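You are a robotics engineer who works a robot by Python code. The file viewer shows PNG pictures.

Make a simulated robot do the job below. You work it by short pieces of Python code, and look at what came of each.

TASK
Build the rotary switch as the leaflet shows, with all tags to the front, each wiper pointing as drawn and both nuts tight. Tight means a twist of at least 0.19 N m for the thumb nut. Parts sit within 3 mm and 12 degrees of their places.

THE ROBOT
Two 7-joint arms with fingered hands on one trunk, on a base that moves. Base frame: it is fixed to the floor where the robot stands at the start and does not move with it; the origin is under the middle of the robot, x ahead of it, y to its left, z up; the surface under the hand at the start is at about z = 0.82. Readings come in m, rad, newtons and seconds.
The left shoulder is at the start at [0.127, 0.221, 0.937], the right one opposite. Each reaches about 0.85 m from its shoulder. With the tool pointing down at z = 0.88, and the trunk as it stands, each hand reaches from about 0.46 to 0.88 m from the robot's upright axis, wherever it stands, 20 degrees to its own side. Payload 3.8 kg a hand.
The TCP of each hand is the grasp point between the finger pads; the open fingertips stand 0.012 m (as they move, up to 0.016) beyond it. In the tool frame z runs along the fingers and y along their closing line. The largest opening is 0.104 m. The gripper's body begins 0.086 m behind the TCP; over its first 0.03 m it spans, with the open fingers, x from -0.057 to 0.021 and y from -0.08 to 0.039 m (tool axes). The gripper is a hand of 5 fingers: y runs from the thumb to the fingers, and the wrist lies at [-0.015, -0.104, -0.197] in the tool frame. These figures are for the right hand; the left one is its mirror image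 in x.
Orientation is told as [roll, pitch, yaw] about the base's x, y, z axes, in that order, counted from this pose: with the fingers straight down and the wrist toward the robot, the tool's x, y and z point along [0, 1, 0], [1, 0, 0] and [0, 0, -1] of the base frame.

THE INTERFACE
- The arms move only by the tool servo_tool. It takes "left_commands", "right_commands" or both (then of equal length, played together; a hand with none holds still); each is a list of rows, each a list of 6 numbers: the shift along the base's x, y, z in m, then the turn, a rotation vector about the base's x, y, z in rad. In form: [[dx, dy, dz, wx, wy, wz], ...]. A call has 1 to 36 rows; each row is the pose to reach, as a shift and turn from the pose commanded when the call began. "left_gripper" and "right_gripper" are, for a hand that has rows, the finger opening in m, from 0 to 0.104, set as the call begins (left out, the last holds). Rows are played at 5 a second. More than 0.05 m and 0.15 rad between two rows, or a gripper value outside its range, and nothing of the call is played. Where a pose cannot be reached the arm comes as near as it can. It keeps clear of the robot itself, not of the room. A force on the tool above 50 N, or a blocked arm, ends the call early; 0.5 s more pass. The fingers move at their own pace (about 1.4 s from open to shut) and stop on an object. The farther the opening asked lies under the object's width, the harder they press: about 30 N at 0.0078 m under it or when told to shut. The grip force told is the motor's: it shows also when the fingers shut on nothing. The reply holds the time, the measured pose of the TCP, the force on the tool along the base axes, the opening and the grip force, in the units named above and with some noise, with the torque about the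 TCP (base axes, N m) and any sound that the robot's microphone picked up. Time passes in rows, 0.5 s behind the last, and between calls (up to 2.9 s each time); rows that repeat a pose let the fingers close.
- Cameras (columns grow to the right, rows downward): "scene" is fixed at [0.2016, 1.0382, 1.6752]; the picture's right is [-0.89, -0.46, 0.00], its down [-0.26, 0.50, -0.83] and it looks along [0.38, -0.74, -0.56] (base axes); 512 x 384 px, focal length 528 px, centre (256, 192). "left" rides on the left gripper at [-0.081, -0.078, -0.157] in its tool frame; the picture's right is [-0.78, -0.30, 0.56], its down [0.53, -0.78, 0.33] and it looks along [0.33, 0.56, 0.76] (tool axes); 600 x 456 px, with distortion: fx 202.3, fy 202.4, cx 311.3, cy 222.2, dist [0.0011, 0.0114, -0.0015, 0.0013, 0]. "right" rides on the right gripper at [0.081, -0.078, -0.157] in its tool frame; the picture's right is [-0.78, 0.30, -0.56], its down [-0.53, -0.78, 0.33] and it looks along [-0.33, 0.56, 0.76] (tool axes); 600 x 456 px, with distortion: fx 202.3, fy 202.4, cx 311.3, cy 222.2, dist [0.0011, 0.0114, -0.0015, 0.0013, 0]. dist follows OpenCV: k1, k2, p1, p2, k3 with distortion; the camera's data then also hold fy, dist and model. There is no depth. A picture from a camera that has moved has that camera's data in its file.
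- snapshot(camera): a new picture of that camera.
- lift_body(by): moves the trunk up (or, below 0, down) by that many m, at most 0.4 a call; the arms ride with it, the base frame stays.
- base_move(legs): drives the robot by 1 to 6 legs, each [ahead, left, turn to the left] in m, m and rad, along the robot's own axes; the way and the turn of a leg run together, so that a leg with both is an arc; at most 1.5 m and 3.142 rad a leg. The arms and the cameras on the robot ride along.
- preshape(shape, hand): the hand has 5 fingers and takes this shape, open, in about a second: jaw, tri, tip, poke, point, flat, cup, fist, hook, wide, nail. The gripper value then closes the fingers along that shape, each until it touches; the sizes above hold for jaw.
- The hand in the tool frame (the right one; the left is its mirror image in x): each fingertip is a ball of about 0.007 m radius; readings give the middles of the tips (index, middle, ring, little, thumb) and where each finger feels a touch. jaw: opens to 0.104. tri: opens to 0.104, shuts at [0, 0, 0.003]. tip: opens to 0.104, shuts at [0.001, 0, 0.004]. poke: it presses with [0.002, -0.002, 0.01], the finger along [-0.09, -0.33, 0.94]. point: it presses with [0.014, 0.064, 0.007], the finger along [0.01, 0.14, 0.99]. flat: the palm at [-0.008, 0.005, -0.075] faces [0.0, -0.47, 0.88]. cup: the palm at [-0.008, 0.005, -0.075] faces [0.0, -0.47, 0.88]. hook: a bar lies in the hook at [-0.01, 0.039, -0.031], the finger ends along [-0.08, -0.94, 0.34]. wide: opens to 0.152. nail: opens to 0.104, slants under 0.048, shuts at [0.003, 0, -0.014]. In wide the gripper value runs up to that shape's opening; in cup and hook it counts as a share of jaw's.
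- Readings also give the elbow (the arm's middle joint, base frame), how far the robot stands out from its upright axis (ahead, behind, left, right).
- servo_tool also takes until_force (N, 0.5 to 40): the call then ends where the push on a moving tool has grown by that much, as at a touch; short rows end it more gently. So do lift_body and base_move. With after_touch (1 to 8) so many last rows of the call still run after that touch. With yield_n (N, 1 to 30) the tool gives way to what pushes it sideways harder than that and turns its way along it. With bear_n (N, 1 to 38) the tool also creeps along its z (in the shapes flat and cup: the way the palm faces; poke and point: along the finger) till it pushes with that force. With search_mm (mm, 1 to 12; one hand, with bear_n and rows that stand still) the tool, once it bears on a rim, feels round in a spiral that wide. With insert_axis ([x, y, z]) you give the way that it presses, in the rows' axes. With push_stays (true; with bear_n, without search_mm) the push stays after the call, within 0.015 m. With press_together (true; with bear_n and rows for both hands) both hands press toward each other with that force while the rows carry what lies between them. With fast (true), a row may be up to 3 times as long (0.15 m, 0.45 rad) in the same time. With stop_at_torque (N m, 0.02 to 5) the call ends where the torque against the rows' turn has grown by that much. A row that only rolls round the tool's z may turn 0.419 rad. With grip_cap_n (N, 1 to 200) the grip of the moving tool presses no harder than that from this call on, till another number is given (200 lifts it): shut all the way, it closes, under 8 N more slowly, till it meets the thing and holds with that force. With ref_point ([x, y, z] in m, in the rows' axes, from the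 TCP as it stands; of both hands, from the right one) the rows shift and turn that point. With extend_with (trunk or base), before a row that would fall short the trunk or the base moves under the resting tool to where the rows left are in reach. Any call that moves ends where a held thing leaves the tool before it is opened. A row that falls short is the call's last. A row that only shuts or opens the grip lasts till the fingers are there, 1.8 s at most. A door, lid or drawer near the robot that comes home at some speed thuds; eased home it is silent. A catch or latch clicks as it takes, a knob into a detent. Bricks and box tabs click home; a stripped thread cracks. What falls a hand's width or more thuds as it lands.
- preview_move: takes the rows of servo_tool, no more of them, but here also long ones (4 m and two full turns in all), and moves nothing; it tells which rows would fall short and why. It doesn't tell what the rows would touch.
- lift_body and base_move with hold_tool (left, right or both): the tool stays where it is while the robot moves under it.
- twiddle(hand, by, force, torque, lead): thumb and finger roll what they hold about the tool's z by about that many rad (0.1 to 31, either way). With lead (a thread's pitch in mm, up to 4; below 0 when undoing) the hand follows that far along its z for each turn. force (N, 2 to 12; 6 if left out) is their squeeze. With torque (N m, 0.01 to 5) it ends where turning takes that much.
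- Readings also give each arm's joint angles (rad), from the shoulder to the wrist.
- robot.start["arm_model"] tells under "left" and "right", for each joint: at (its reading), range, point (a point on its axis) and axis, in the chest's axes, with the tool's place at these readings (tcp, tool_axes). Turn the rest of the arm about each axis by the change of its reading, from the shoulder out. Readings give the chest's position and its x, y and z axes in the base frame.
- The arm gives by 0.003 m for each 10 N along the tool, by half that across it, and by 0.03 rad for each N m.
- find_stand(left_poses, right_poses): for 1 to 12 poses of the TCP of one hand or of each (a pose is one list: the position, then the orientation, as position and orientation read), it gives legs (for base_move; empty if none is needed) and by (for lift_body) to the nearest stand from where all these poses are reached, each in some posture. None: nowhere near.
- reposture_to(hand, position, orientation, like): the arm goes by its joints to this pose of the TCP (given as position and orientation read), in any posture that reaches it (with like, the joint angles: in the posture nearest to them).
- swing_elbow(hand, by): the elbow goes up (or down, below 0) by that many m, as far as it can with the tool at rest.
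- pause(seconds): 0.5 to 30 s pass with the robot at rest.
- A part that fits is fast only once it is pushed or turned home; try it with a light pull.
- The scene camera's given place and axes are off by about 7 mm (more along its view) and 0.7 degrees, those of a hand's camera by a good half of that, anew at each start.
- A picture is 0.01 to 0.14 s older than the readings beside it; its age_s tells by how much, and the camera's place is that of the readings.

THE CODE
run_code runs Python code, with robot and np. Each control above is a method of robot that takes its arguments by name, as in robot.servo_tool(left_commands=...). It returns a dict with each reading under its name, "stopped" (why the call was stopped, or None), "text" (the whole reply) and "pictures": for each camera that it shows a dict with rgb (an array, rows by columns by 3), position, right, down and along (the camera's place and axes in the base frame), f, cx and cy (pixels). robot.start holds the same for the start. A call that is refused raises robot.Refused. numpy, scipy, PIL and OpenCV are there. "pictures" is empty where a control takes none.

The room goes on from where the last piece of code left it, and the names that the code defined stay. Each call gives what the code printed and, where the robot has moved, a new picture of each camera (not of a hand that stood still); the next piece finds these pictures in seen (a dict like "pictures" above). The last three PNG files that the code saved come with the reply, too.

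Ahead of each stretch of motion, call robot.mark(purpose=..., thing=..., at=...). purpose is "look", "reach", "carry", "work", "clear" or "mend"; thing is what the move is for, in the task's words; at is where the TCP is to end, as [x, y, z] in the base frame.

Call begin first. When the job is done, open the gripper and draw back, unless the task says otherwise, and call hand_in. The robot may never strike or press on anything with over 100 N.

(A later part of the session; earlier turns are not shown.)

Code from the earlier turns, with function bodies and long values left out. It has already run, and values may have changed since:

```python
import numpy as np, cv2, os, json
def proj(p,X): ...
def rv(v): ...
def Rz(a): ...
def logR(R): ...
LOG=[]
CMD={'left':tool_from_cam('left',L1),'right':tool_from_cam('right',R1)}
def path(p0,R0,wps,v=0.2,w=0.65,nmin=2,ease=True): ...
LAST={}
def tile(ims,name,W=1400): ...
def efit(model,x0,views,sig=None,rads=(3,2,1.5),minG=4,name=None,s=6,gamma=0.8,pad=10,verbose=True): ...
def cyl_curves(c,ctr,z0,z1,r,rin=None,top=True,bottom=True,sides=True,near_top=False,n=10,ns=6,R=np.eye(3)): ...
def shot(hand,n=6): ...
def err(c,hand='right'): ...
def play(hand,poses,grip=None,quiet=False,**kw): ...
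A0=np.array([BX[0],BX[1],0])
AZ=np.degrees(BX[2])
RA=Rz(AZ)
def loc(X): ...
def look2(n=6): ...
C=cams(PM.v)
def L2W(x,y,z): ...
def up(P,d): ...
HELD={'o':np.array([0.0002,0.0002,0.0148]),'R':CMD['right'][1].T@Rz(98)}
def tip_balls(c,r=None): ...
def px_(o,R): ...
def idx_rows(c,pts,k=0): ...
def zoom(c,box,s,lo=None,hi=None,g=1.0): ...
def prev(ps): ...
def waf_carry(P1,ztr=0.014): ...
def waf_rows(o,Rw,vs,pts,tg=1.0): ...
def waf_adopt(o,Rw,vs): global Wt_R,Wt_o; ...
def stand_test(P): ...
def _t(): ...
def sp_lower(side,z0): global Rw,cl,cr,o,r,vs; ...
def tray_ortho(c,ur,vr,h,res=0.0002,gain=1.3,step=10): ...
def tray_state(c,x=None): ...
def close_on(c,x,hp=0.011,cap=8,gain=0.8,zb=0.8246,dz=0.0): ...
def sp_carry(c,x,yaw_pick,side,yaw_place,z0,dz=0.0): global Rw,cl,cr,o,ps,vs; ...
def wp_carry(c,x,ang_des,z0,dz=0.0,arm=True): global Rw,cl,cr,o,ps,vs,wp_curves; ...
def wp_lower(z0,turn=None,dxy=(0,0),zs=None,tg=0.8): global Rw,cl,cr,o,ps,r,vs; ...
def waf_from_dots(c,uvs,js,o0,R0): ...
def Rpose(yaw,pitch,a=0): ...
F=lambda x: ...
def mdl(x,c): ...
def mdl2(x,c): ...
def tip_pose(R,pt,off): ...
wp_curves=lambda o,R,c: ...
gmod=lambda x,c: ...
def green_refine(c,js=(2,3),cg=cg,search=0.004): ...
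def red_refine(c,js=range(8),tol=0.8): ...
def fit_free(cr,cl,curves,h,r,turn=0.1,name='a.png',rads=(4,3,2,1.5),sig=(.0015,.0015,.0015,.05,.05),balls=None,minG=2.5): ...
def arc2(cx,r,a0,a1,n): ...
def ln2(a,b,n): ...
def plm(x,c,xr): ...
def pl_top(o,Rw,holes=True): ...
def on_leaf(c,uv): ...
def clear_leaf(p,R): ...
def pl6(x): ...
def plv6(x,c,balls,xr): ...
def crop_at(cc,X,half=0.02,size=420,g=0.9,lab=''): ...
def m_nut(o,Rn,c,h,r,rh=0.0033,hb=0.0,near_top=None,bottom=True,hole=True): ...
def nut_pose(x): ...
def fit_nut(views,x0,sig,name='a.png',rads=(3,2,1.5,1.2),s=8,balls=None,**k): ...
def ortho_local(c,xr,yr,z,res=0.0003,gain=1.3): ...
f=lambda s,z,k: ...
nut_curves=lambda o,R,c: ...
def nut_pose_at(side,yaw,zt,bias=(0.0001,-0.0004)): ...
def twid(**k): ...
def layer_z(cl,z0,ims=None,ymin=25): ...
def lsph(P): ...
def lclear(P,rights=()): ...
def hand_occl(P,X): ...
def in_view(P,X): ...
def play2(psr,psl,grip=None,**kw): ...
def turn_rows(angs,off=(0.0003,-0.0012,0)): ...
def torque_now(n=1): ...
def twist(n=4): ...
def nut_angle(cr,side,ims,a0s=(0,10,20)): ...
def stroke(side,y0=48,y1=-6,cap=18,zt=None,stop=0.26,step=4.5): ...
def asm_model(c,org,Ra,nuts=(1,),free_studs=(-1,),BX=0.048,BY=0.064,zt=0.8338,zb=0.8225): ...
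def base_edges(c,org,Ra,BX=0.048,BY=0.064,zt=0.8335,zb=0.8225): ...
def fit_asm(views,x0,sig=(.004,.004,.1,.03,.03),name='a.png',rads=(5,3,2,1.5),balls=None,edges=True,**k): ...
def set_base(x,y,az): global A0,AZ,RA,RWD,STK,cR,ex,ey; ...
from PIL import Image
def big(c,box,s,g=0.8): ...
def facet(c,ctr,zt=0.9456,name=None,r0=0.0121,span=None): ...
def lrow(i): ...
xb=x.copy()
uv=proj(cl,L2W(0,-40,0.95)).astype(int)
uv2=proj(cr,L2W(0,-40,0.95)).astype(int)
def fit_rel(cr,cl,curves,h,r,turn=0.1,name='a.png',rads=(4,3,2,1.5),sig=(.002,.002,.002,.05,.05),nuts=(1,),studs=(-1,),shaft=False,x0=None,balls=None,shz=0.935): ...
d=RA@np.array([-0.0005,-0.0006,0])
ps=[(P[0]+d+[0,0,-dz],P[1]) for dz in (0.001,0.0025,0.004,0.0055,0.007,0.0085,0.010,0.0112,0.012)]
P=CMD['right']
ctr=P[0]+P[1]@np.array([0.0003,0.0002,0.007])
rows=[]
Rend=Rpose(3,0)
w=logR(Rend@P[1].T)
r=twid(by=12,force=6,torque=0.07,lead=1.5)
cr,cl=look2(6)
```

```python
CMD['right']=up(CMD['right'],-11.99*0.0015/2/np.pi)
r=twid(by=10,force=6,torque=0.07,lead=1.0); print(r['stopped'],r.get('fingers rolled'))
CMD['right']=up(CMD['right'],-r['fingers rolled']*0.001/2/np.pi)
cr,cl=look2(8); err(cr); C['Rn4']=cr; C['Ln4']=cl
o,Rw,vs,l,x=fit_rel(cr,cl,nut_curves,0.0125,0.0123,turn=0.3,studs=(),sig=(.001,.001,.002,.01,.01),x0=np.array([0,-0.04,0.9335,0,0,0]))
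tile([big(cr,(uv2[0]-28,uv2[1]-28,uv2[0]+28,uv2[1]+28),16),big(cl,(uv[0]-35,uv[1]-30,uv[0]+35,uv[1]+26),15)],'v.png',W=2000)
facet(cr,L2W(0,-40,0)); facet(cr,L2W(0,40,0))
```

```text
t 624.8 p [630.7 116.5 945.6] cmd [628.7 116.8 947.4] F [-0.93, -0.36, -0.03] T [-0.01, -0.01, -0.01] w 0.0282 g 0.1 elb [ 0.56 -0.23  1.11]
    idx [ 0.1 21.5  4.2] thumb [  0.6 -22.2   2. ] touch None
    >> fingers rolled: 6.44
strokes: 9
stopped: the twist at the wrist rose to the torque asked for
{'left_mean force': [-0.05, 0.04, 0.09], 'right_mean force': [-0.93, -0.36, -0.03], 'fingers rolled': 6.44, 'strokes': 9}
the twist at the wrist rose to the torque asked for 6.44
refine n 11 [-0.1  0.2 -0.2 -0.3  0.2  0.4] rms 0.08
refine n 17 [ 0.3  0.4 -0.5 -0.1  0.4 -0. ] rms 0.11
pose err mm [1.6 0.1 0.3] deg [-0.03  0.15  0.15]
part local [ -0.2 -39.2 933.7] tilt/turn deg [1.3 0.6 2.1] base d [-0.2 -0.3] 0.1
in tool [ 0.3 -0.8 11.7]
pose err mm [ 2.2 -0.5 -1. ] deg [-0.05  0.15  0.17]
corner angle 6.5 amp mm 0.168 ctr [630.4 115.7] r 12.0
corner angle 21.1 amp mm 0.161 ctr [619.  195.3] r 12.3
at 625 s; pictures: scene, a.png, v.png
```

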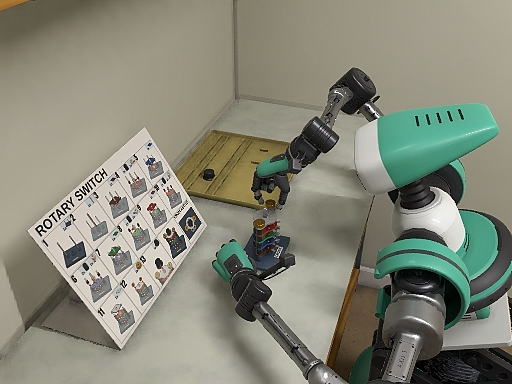

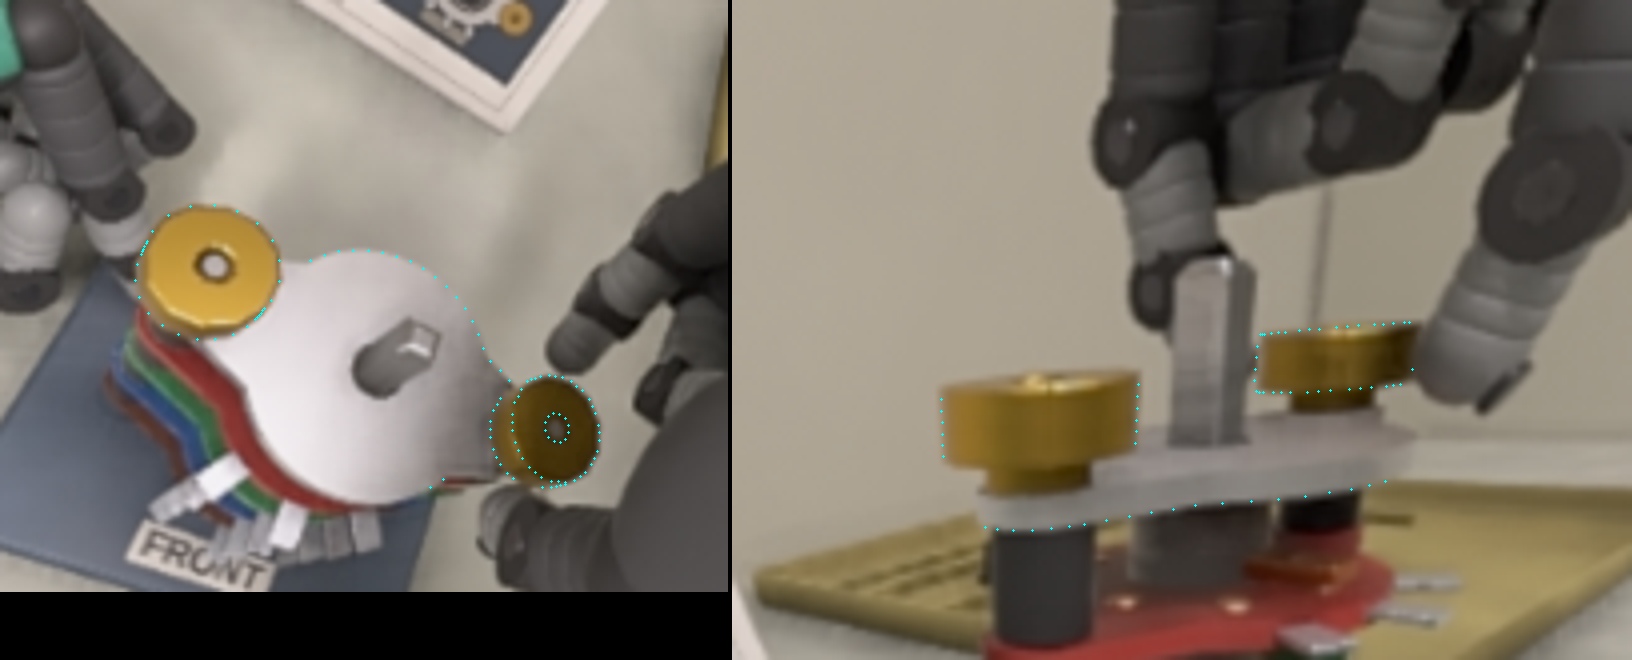

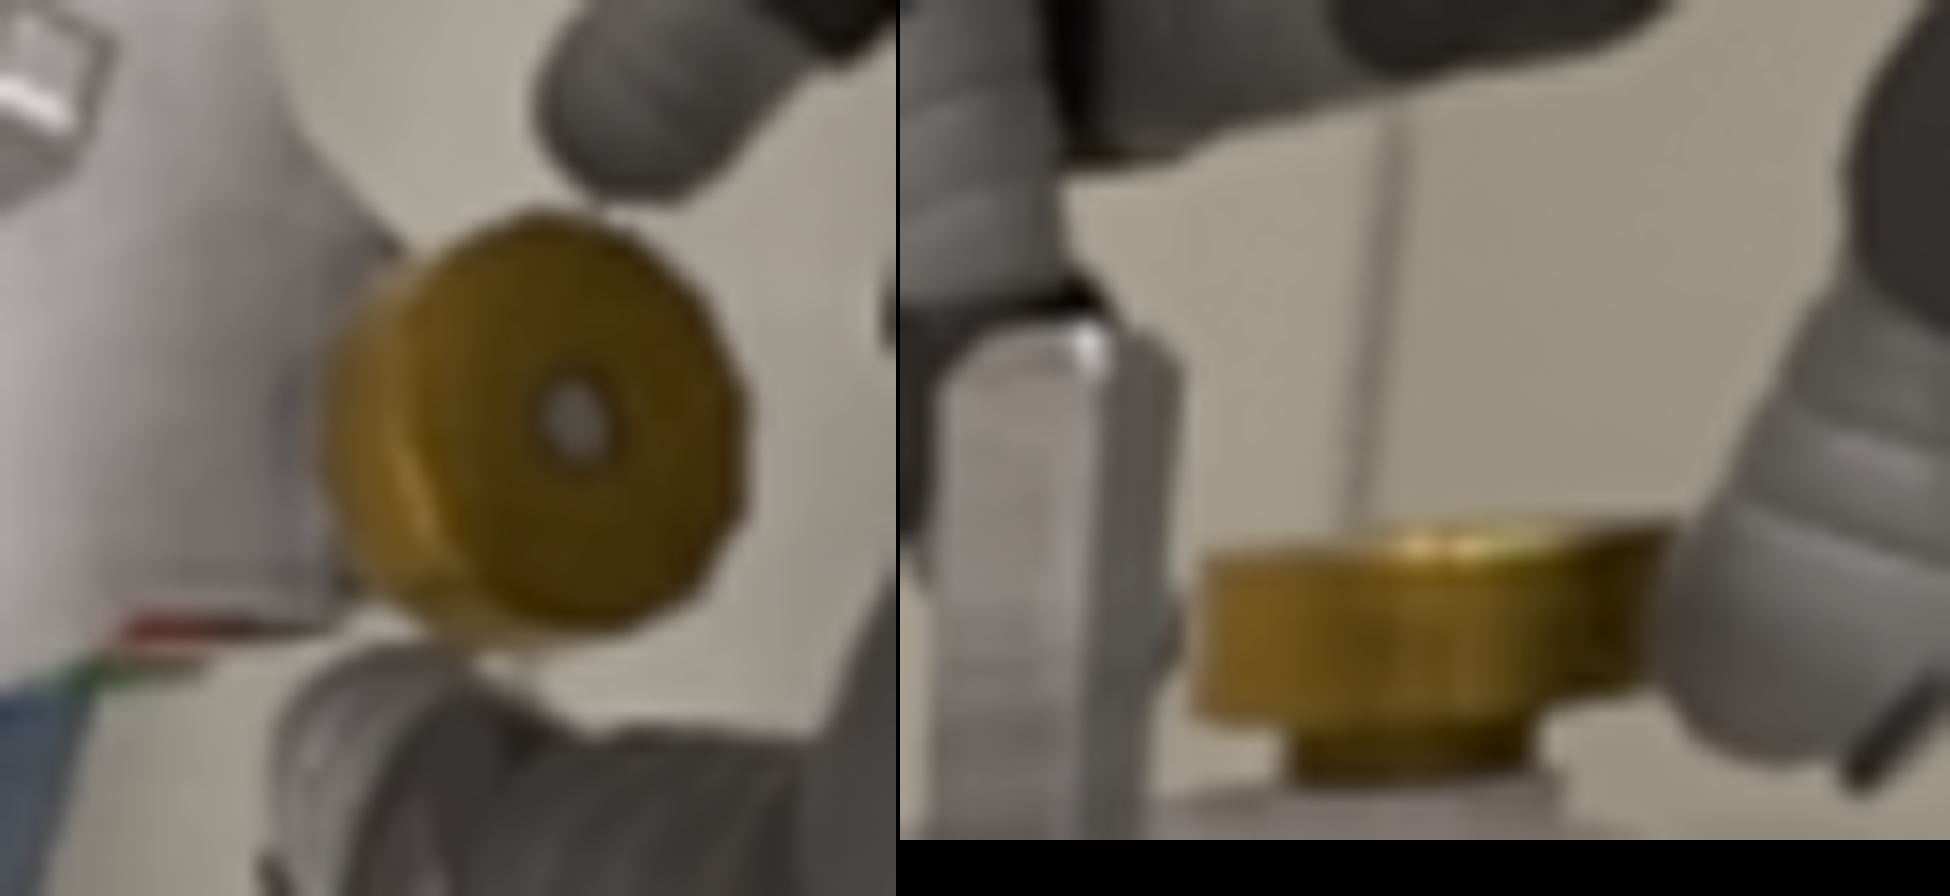

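```python
err(cl,'left'); print(loc(cl['tool'][0]+cl['tool'][1]@np.array([-0.002,0.004,0.004])))
robot.mark(purpose='work',thing='base of the rotary switch',at=[float(v) for v in up(CMD['left'],-0.003)[0]])
z=[[0.0]*6]*6
try:
    r=robot.servo_tool(left_commands=z,bear_n=15,push_stays=True,insert_axis=[0,0,-1])
except robot.Refused as e:
    print('refused',e); r=robot.servo_tool(left_commands=z,bear_n=15,push_stays=True)
LOG.append({k:v for k,v in r.items() if k!='pictures'}); LAST['r']=r
print({k:v for k,v in r.items() if k.startswith('left_') and 'finger' not in k and 'joint' not in k},r['stopped'])
cr=shot('right',6); cl=shot('left',6); err(cr)
x=fit_asm([cr],xb,sig=(.003,.003,.05,0,0),balls=tip_balls(cr),edges=True,rads=(3,2,1.5),nuts=(1,-1),free_studs=())
```

```text
pose err mm [ 0.2  0.6 -0.4] deg [-0.01  0.03 -0.  ]
[ 36.1  47.8 842.2]
{'left_position': [0.6489, 0.2143, 0.8408], 'left_orientation': [-0.691, -0.523, -0.283], 'left_wrist_force': [-4.2, 0.8, 15.8], 'left_mean force': [-2.85, 1.5, 12.89], 'left_still pressing with': 15, 'left_torque': [-0.06, -0.04, -0.03], 'left_width': 0.0002, 'left_grasp_force': 0.1, 'left_shape': 'poke', 'left_touch': [[0.0034, 0.0037, 0.0089], None, None, None, None], 'left_elbow': [0.2323, 0.5325, 0.9277]} None
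pose err mm [-0.6  0.4  0.5] deg [0.03 0.06 0.24]
base [623.7 156.6] az 8.24 tilt [0. 0.] moved mm [-12.7   5.9] turned -12.3
at 627 s; pictures: scene, a.png
```

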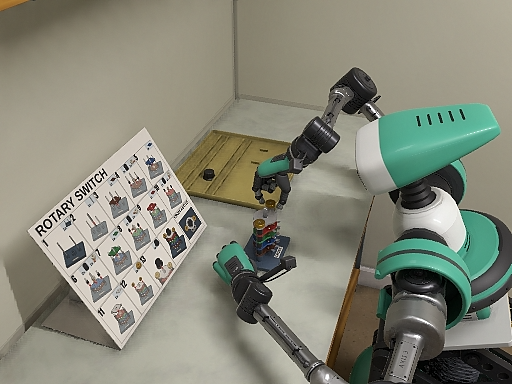

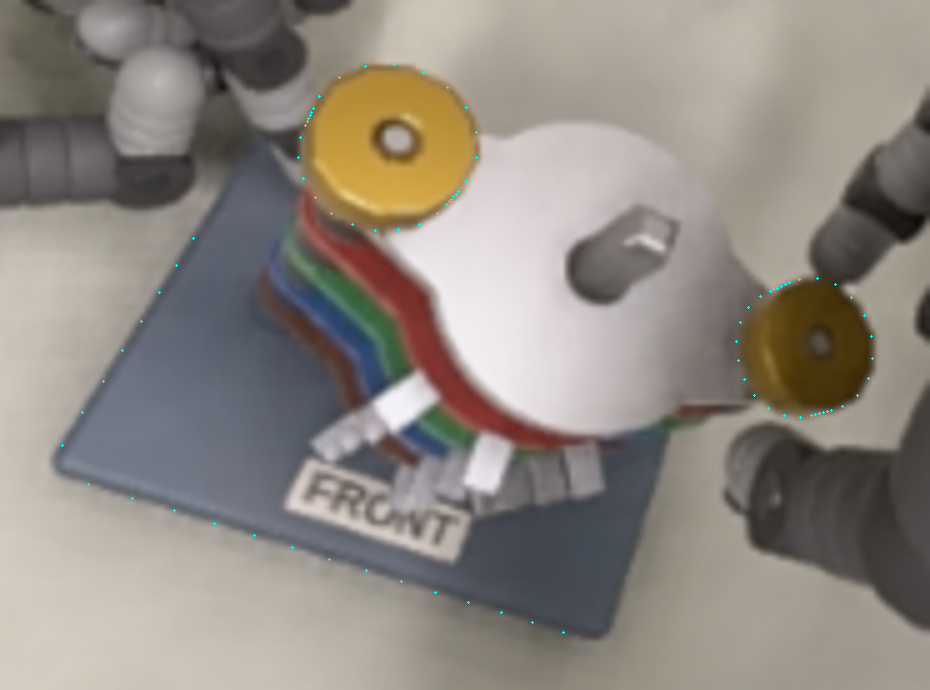

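```python
set_base(0.6240,0.1562,8.24); xb=np.array([A0[0],A0[1],np.radians(AZ),0,0])
def tri_pose(side,yaw,z,b=(0,0)):
    R=Rpose(yaw,0); p=L2W(0,40*side,0)-R@np.array([-0.0004,0.0007,0])+np.r_[b,0]; p[2]=z; return p,R
Q=tri_pose(-1,21,0.946)
print(prev(path(*CMD['right'],[Q,tri_pose(-1,-24,0.946)])))
robot.mark(purpose='reach',thing='second thumb nut',at=[float(v) for v in Q[0]])
P=CMD['right']
r=play('right',path(*P,[up(Q,0.014)],v=0.05,w=0.6),grip=0.036)
r=robot.preshape(shape='tri',hand='right'); LOG.append({k:v for k,v in r.items() if k!='pictures'}); LAST['r']=r
H=CMD['right']
r=play('right',[H,H,up(Q,0.013),up(Q,0.010),up(Q,0.006),up(Q,0.002),Q],grip=0.036)
print(r['left_wrist_force'],r['right_fingertips'])
cr=shot('right',8); cl=shot('left',6); err(cr)
x=fit_asm([cr],xb,sig=(.003,.003,.05,0,0),balls=tip_balls(cr),edges=True,rads=(3,2,1.5),nuts=(1,-1),free_studs=(),name=None)
ph=facet(cr,L2W(0,-40,0))
xn=efit(lambda x_,c:cyl_curves(c,np.r_[x_[:2],0.9331],0.0035,0.0125,0.0121),L2W(0,-40,0)[:2],[cr],[.003,.003])
p,R=cr['tool']; print('in tool',(R.T@(np.r_[xn,0.9411]-p)*1000).round(1))
tile([big(cr,(uv2[0]-38,uv2[1]-38,uv2[0]+38,uv2[1]+38),12),big(cl,(uv[0]-45,uv[1]-30,uv[0]+45,uv[1]+36),12)],'v.png',W=2000)
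```

```text
every row is in reach
t 628.8 p [628.2 115.2 958.1] cmd [628.9 116.7 960. ] F [0.8, -0.1, -0.8] T [0.01, 0.02, 0.0] w 0.0351 g 0.2 elb [ 0.56 -0.26  1.1 ]
    idx [-0.1 24.7  3.6] thumb [  0.2 -26.4   2.9] touch None
t 633.1 p [629.6 115.8 945.5] cmd [628.9 116.7 946. ] F [-0.2, -0.6, 0.5] T [-0.01, 0.02, -0.01] w 0.0365 g 0.0 elb [ 0.57 -0.26  1.09]
    idx [ 9.  25.3  4.1] thumb [  0.  -25.6   3.3] touch None
[-2.5, 0.5, 15.5] [[0.009, 0.0253, 0.0041], [-0.0091, 0.0241, 0.0043], [-0.0252, -0.0069, -0.0553], [-0.0354, -0.0079, -0.0623], [0.0, -0.0256, 0.0033]]
pose err mm [ 0.1 -0.2  1.2] deg [-0.41 -0.05  0.33]
base [624.1 156.1] az 8.33 tilt [0. 0.] moved mm [-12.3   5.4] turned -12.2
corner angle 6.3 amp mm 0.163 ctr [630.3 116.1] r 12.0
[630.2 116.3] +- [0.1 0.1] rms 0.22
in tool [-0.6  1.   6.1]
at 633 s; pictures: scene, right, v.png
```

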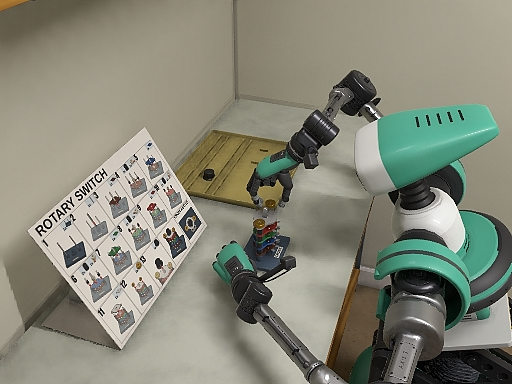

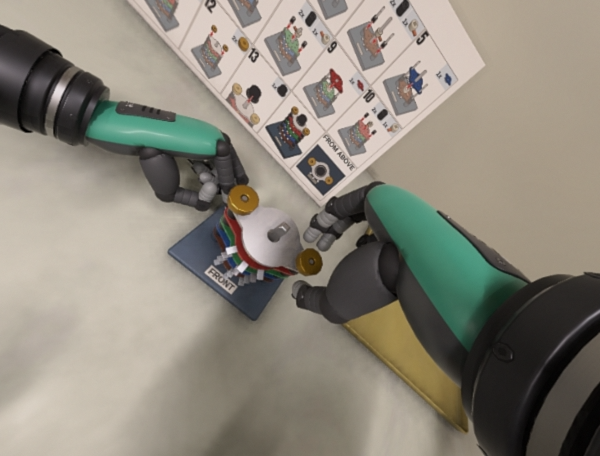

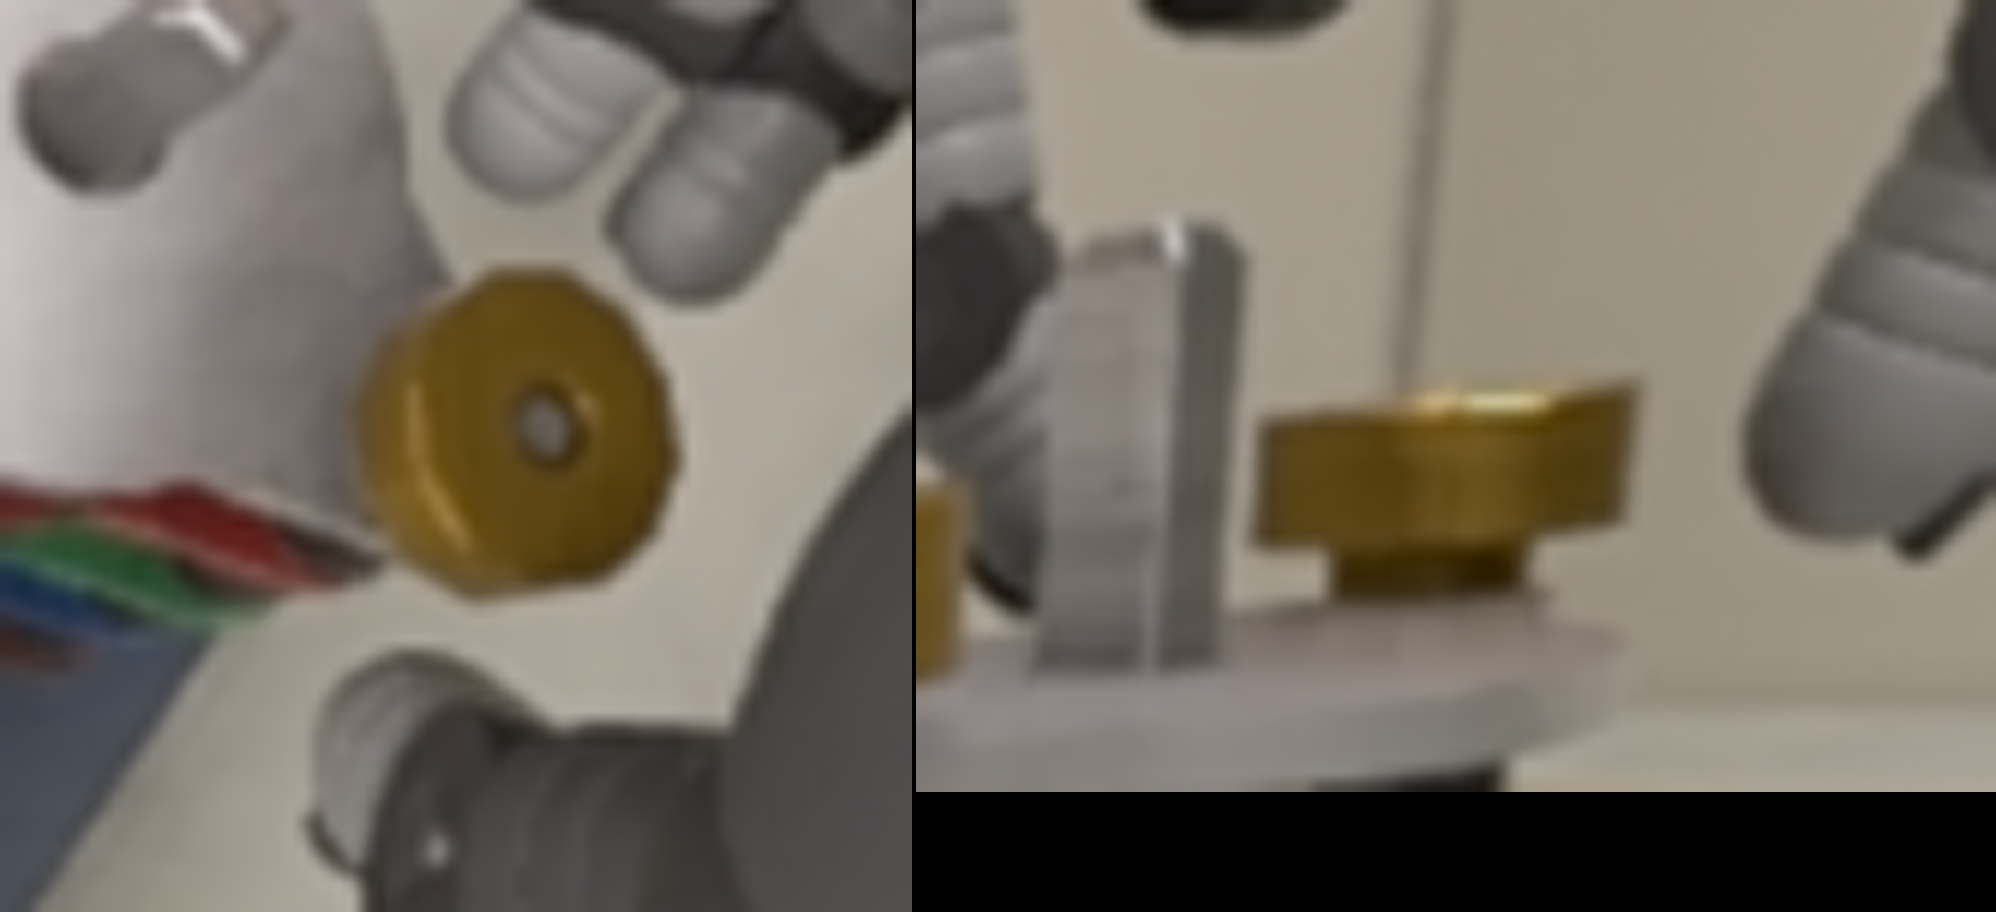

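```python
robot.mark(purpose='work',thing='second thumb nut',at=[float(v) for v in CMD['right'][0]])
Q=up(CMD['right'],-0.0007)
r=play('right',[Q]*5,grip=0.0,grip_cap_n=12)
print(r['right_fingertips'][1])
t=r['right_touch']
if t and t[0] and t[1] and t[4] and r['right_grasp_force']>9:
    r=play('right',turn_rows(-np.linspace(0,44,12)[1:],off=(-0.0004,0.0007,0)),stop_at_torque=0.25)
    print(r['stopped'],np.degrees(r['right_orientation'][2]),r['right_fingertips'],r['left_wrist_force'])
    twist(3)
cr=shot('right'); cl=shot('left')
x=fit_asm([cr],xb,sig=(.003,.003,.05,0,0),balls=tip_balls(cr),edges=True,rads=(3,2,1.5),nuts=(1,),name=None)
tile([big(cr,(uv2[0]-38,uv2[1]-38,uv2[0]+38,uv2[1]+38),12),big(cl,(uv[0]-45,uv[1]-30,uv[0]+45,uv[1]+36),12)],'v.png',W=2000)
```

```text
t 635.2 p [631.2 115.6 946.2] cmd [628.9 116.7 945.3] F [3.82, 0.05, 4.97] T [-0.27, 0.04, 0.02] w 0.0 g 12.7 elb [ 0.57 -0.26  1.09]
    idx [11.4  9.5  6.3] thumb [ -3.4 -13.7   3.6] touch [[0.0101, 0.0081, 0.0059], [-0.0076, 0.0068, 0.005], None, None, [-0.0025, -0.0106, 0.0035]]
[-0.0088, 0.009, 0.0049]
t 638.2 p [631.  113.2 945. ] cmd [629.2 117.3 945.3] F [0.5, -9.7, 3.8] T [0.0, 0.0, 0.09] w 0.0 g 12.0 elb [ 0.55 -0.18  1.12]
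    idx [9.9 4.4 4.7] thumb [-9.9 -2.6  0.3] touch [[0.0094, 0.004, 0.0039], None, None, None, [-0.0077, -0.0067, 0.002]]
None -22.63183290766752 [[0.0099, 0.0044, 0.0047], [-0.0095, 0.006, 0.0043], [-0.0254, -0.0039, -0.0666], [-0.0376, -0.0056, -0.072], [-0.0099, -0.0026, 0.0003]] [0.9, 0.7, 14.5]
torque [0.13 0.14 0.11] mean [-0.013  0.027  0.127] F [0.53, -8.16, 3.74] g 12.3 [[9.9, 4.4, 4.7], [-9.9, -2.6, 0.3]]
base [622.6 160.2] az 4.74 tilt [0. 0.] moved mm [-13.8   9.5] turned -15.8
at 640 s; pictures: scene, right, v.png
```

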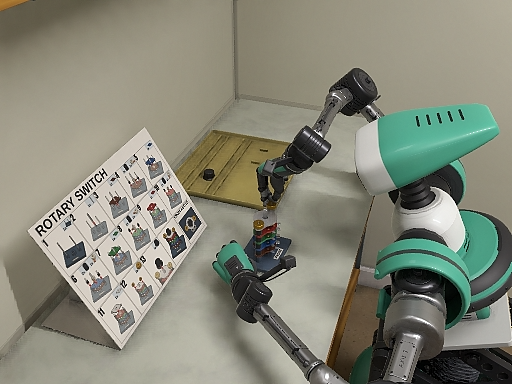

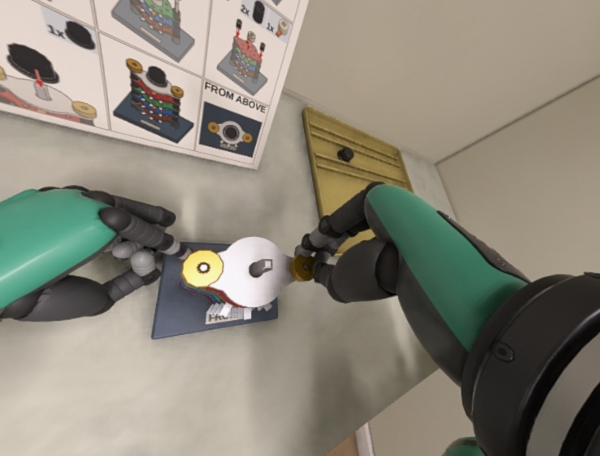

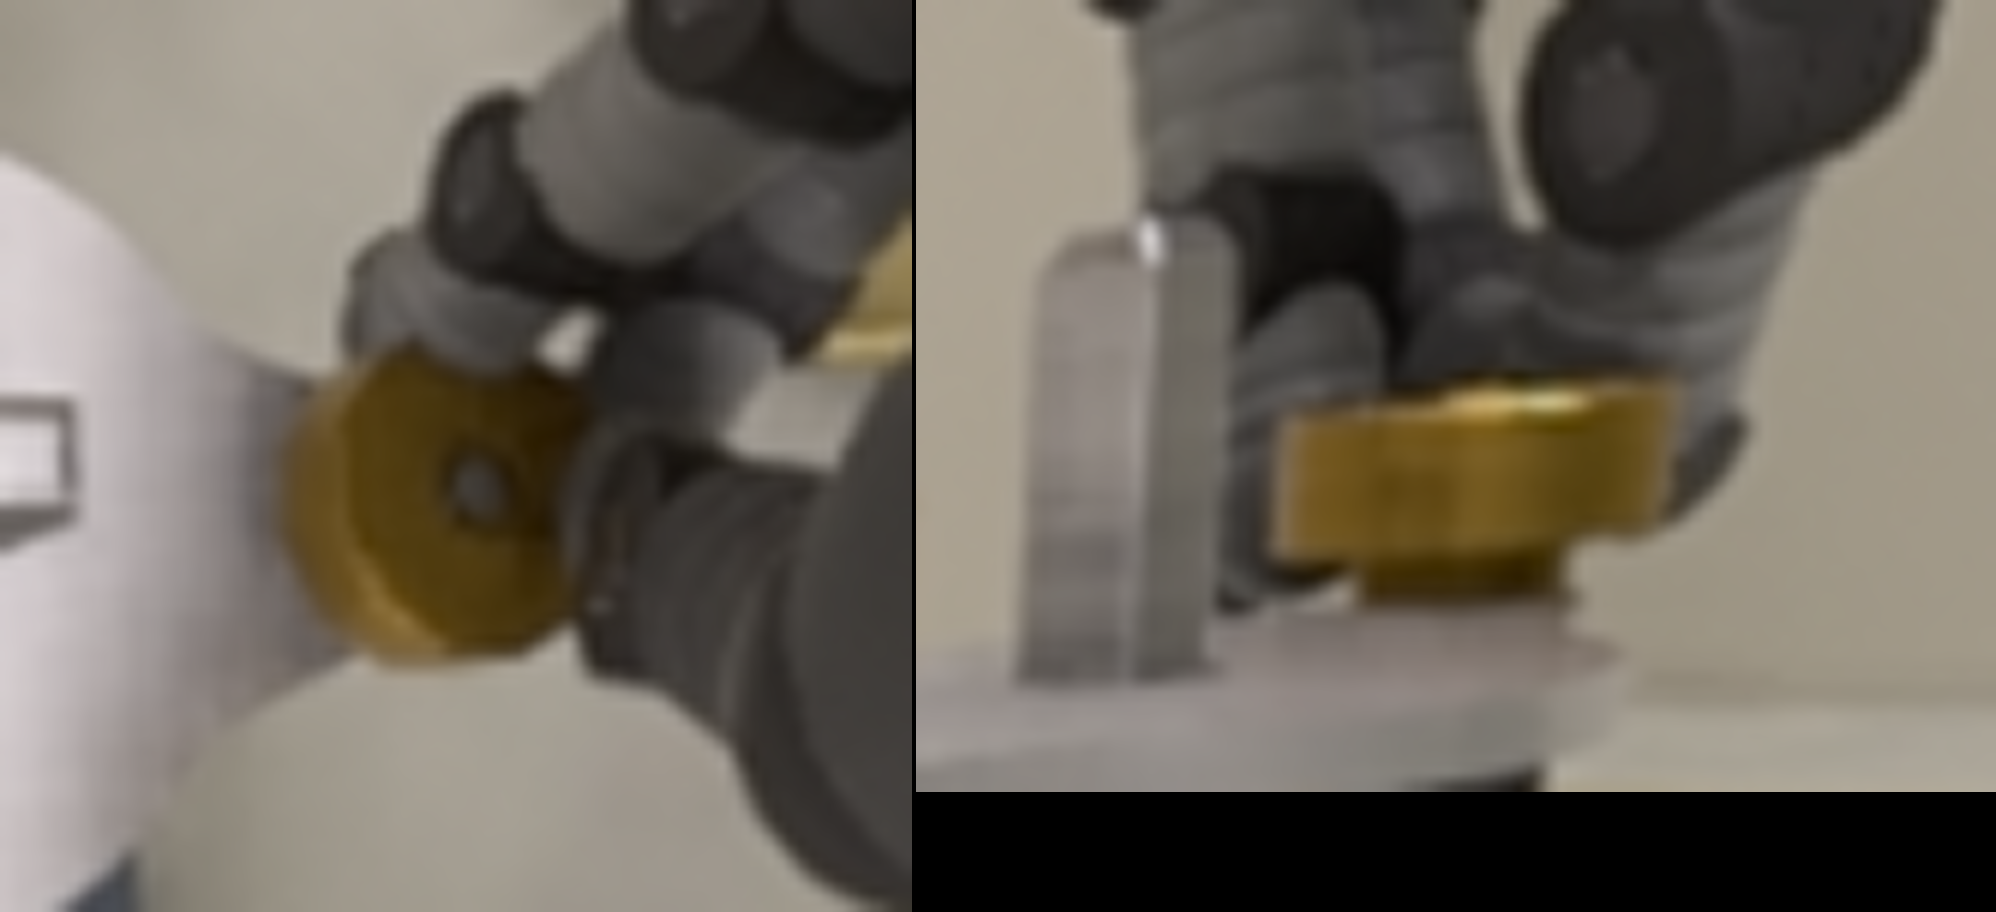

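```python
robot.mark(purpose='mend',thing='second thumb nut',at=[float(v) for v in CMD['right'][0]])
P=CMD['right']; Q=(P[0]+np.array([-0.001,-0.001,0.0005]),P[1])
r=play('right',[Q,Q,Q],grip=0.033)
print(r['left_wrist_force'],r['left_position'],r['right_fingertips'])
cr=shot('right',8); cl=shot('left',6); err(cr); C['Rn5']=cr; C['Ln5']=cl
x=fit_asm([cr],[0.623,0.158,np.radians(5.5),0,0],sig=(.003,.003,.05,0,0),balls=tip_balls(cr),edges=True,rads=(5,3,2,1.5),nuts=(1,-1),free_studs=())
set_base(x[0],x[1],np.degrees(x[2])); xb=x.copy()
facet(cr,L2W(0,-40,0)); facet(cr,L2W(0,40,0))
tile([big(cr,(uv2[0]-38,uv2[1]-38,uv2[0]+38,uv2[1]+38),12),big(cl,(300,90,470,350),4)],'v.png',W=2000)
```

```text
t 640.7 p [631.1 112.6 946.5] cmd [628.2 116.3 945.8] F [3.94, -9.31, 3.89] T [0.04, 0.11, 0.27] w 0.0321 g 0.1 elb [ 0.55 -0.19  1.13]
    idx [ 8.9 24.   4. ] thumb [ -7.  -20.5   1.1] touch [None, None, None, None, [-0.0036, -0.0247, 0.0004]]
[0.4, 1.2, 16.1] [0.6506, 0.2121, 0.8394] [[0.0089, 0.024, 0.004], [-0.01, 0.0237, 0.0039], [-0.0254, -0.0066, -0.0561], [-0.0355, -0.0088, -0.0622], [-0.007, -0.0205, 0.0011]]
pose err mm [-0.3  0.9 -0.2] deg [-0.11  0.06  0.36]
base [622.3 163.2] az 7.69 tilt [0. 0.] moved mm [-14.1  12.6] turned -12.9
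code294:14: RuntimeWarning: invalid value encountered in divide
  W=np.clip(G-0.5*G.max(1,keepdims=True),0,None); re=(W*rs).sum(1)/W.sum(1); w=np.clip(G.max(1),0,4)
Traceback (most recent call last):
  File "code315", line 8, in <module>
    facet(cr,L2W(0,-40,0)); facet(cr,L2W(0,40,0))
    ~~~~~^^^^^^^^^^^^^^^^^
  File "code294", line 19, in facet
    s=np.linalg.lstsq(A*ww[:,None],re*ww,rcond=None)[0]; res=re-A@s; ww=w*ok/np.sqrt(1+(res/0.00025)**2)
      ~~~~~~~~~~~~~~~^^^^^^^^^^^^^^^^^^^^^^^^^^^^^^^
numpy.linalg.LinAlgError: SVD did not converge in Linear Least Squares
at 641 s; pictures: scene, right, a.png
```

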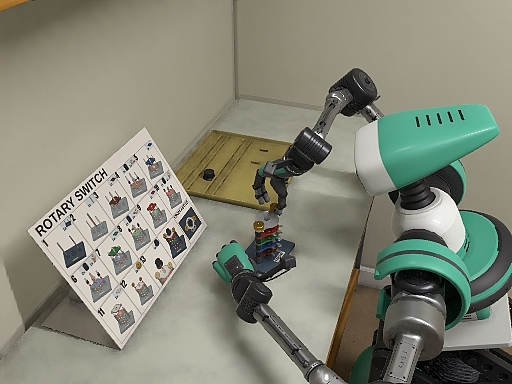

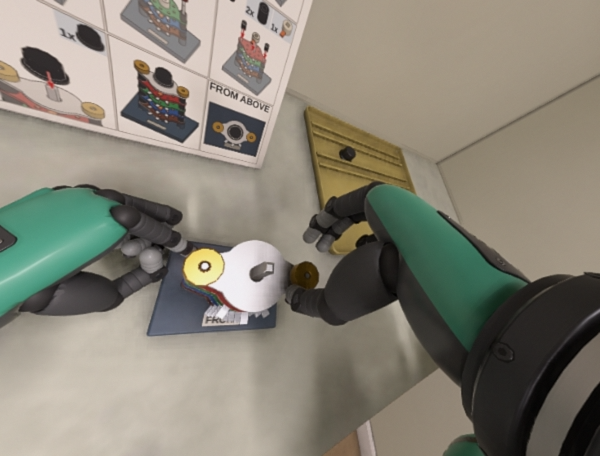

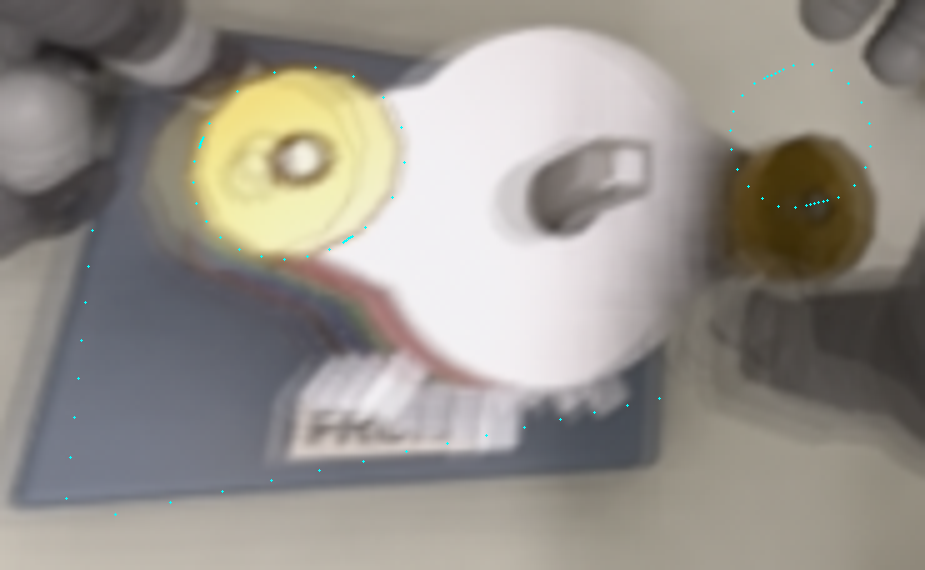

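```python
twist(1); r=LAST['r']; print(r['left_mean force'],r['left_position'],r.get('right_touch'),r['right_fingertips'])
cr=shot('right',8); cl=shot('left',6); err(cr); C['Rn5']=cr; C['Ln5']=cl
def back(c,uv,z):
    from scipy.optimize import least_squares as ls
    return ls(lambda q:proj(c,np.r_[q,z])-np.array(uv,float),[0.62,0.15]).x
Image.fromarray(np.hstack([cr['rgb'],cl['rgb']]).astype(np.uint8)).resize((2000,760)).save('v.png')
n1=back(cr,(205,265),0.9456); n2=back(cr,(308,275),0.9456); print(n1,n2,np.linalg.norm(n1-n2))
x0=[*((n1+n2)/2),np.arctan2(-(n1-n2)[0],(n1-n2)[1]),0,0]
x=fit_asm([cr],x0,sig=(.003,.003,.05,0,0),balls=tip_balls(cr),edges=True,rads=(5,3,2,1.5),nuts=(1,-1),free_studs=())
```

```text
torque [-0.07] mean [ 0.    0.01 -0.07] F [-3.48, 4.96, 1.15] g 0.1 [[8.9, 24.0, 4.0], [0.5, -27.8, 4.3]]
[2.16, 0.67, 12.38] [0.6498, 0.2133, 0.8393] [None, None, None, None, [-0.0012, -0.0266, 0.0041]] [[0.0089, 0.024, 0.004], [-0.01, 0.0237, 0.0039], [-0.0251, -0.0086, -0.0558], [-0.0355, -0.0088, -0.0622], [0.0005, -0.0278, 0.0043]]
pose err mm [-1.7  2.8 -0.1] deg [-0.05  0.12  0.27]
[0.6163 0.2043] [0.6141 0.1232] 0.08112971478288541
base [615.2 163.1] az -1.23 tilt [0. 0.] moved mm [-21.2  12.4] turned -21.8
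at 642 s; pictures: scene, right, v.png, a.png
```

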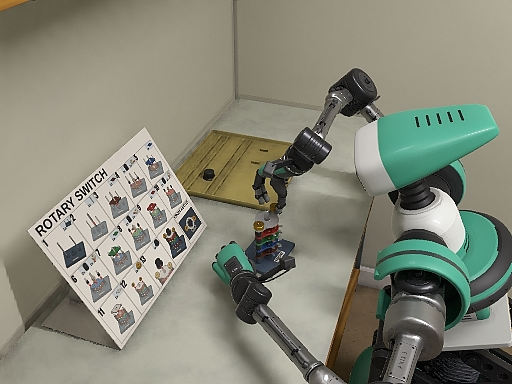

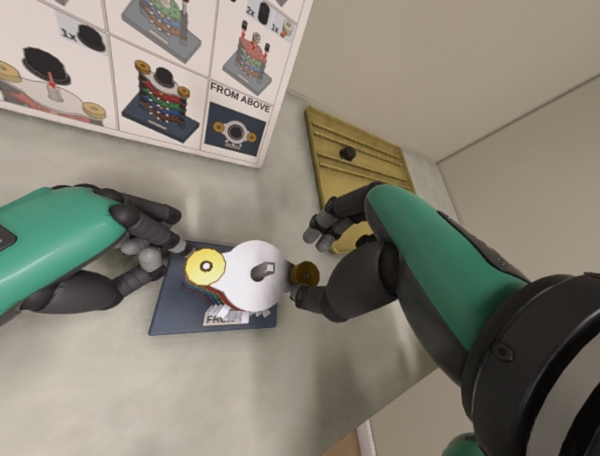

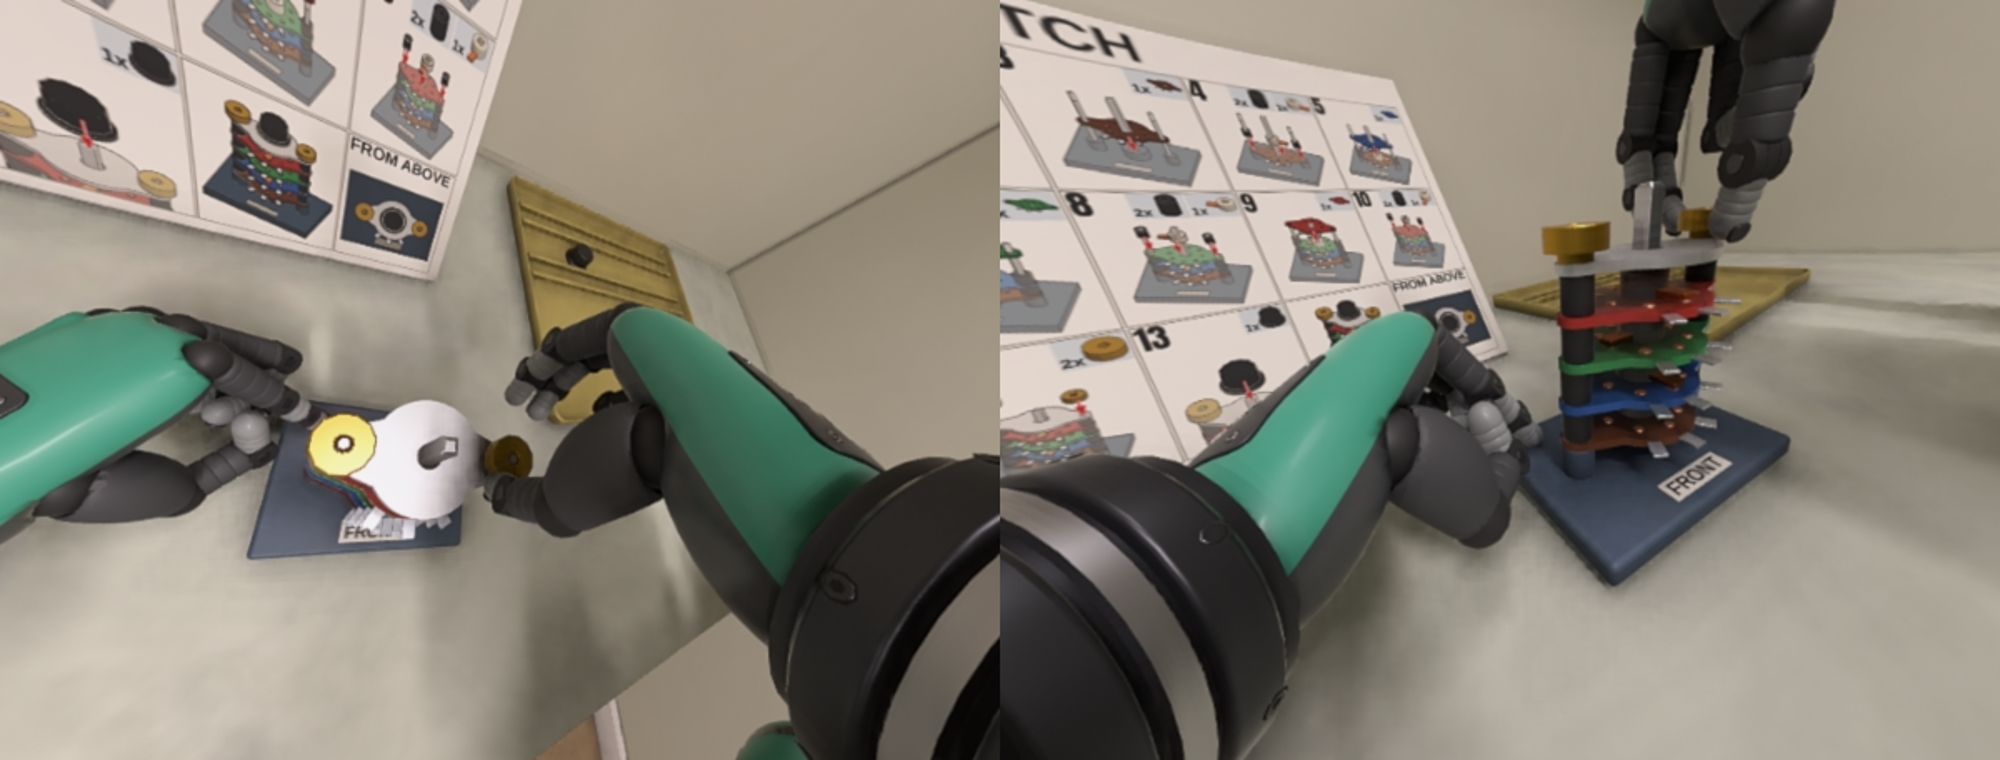

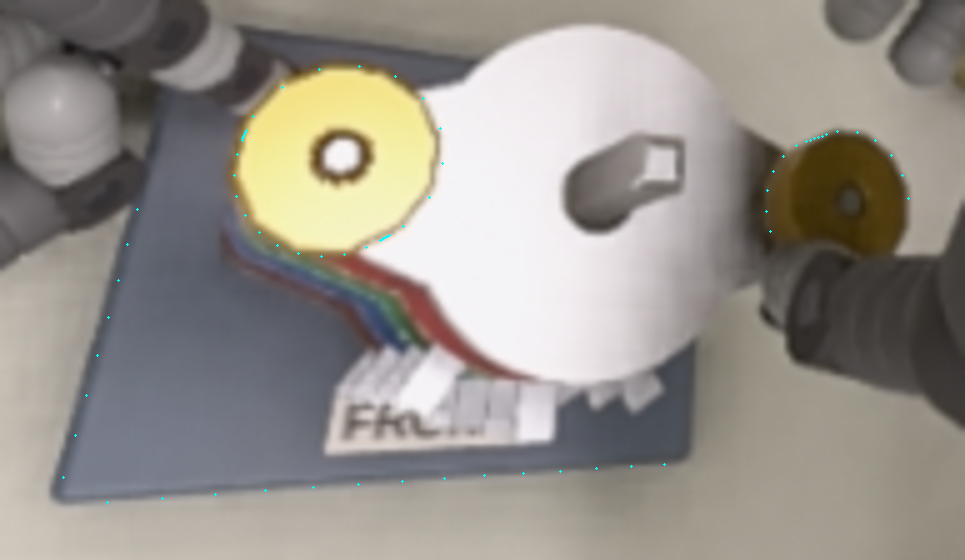

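```python
set_base(x[0],x[1],np.degrees(x[2])); xb=x.copy()
Q=tri_pose(-1,-7,0.9472,b=(-0.0008,0.0005)); P=CMD['right']
robot.mark(purpose='mend',thing='second thumb nut',at=[float(v) for v in Q[0]])
Qm=(P[0]+0.6*(Q[0]-P[0])+[0,0,0.0005],rv(0.25*logR(Q[1]@P[1].T))@P[1])
r=play('right',path(*P,[Qm,Q],v=0.025,w=0.5))
print(r['left_wrist_force'],r['left_position'],r['right_fingertips'],r.get('right_touch'))
cr=shot('right',8); cl=shot('left',6); err(cr); C['Rn6']=cr; C['Ln6']=cl
x=fit_asm([cr],xb,sig=(.003,.003,.05,0,0),balls=tip_balls(cr),edges=True,rads=(5,3,2,1.5),nuts=(1,-1),free_studs=())
set_base(x[0],x[1],np.degrees(x[2])); xb=x.copy()
def nut_in_tool(cr,side=-1):
    xn=efit(lambda x_,c:cyl_curves(c,np.r_[x_[:2],0.9331],0.0035,0.0125,0.0121),L2W(0,40*side,0)[:2],[cr],[.003,.003],verbose=False)
    p,R=cr['tool']; l=R.T@(np.r_[xn,0.9411]-p); print('nut',(xn*1000).round(1),'in tool',(l*1000).round(1)); return xn,l
xn,l=nut_in_tool(cr)
try: facet(cr,xn)
except Exception as e: print(e)
def pair(cr,cl,side=-1):
    a=proj(cr,L2W(0,40*side,0.942)).astype(int); b=proj(cl,L2W(0,40*side,0.942)).astype(int)
    tile([big(cr,(a[0]-38,a[1]-38,a[0]+38,a[1]+38),12),big(cl,(b[0]-45,b[1]-35,b[0]+45,b[1]+31),12)],'v.png',W=2000)
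pair(cr,cl)
```

```text
t 644.6 p [612.9 122.4 947.3] cmd [612.9 124.1 947.2] F [-0.7, 0.5, 0.1] T [0.0, -0.01, -0.03] w 0.0327 g 0.1 elb [ 0.55 -0.2   1.12]
    idx [ 8.9 24.   4. ] thumb [ -0.7 -24.1   3.2] touch None
[1.8, 1.9, 8.3] [0.6503, 0.2134, 0.8393] [[0.0089, 0.024, 0.004], [-0.01, 0.0237, 0.0039], [-0.0251, -0.0086, -0.0558], [-0.0355, -0.0088, -0.0622], [-0.0007, -0.0241, 0.0032]] None
pose err mm [ 0.3 -2.1  1.2] deg [-0.39  0.18 -0.11]
base [616.3 162.7] az -1.21 tilt [0. 0.] moved mm [-20.1  12. ] turned -21.8
nut [615.6 122.6] in tool [0.9 2.4 7.3]
corner angle 14.9 amp mm 0.094 ctr [615.5 122.5] r 12.1
at 645 s; pictures: scene, right, a.png, v.png
```

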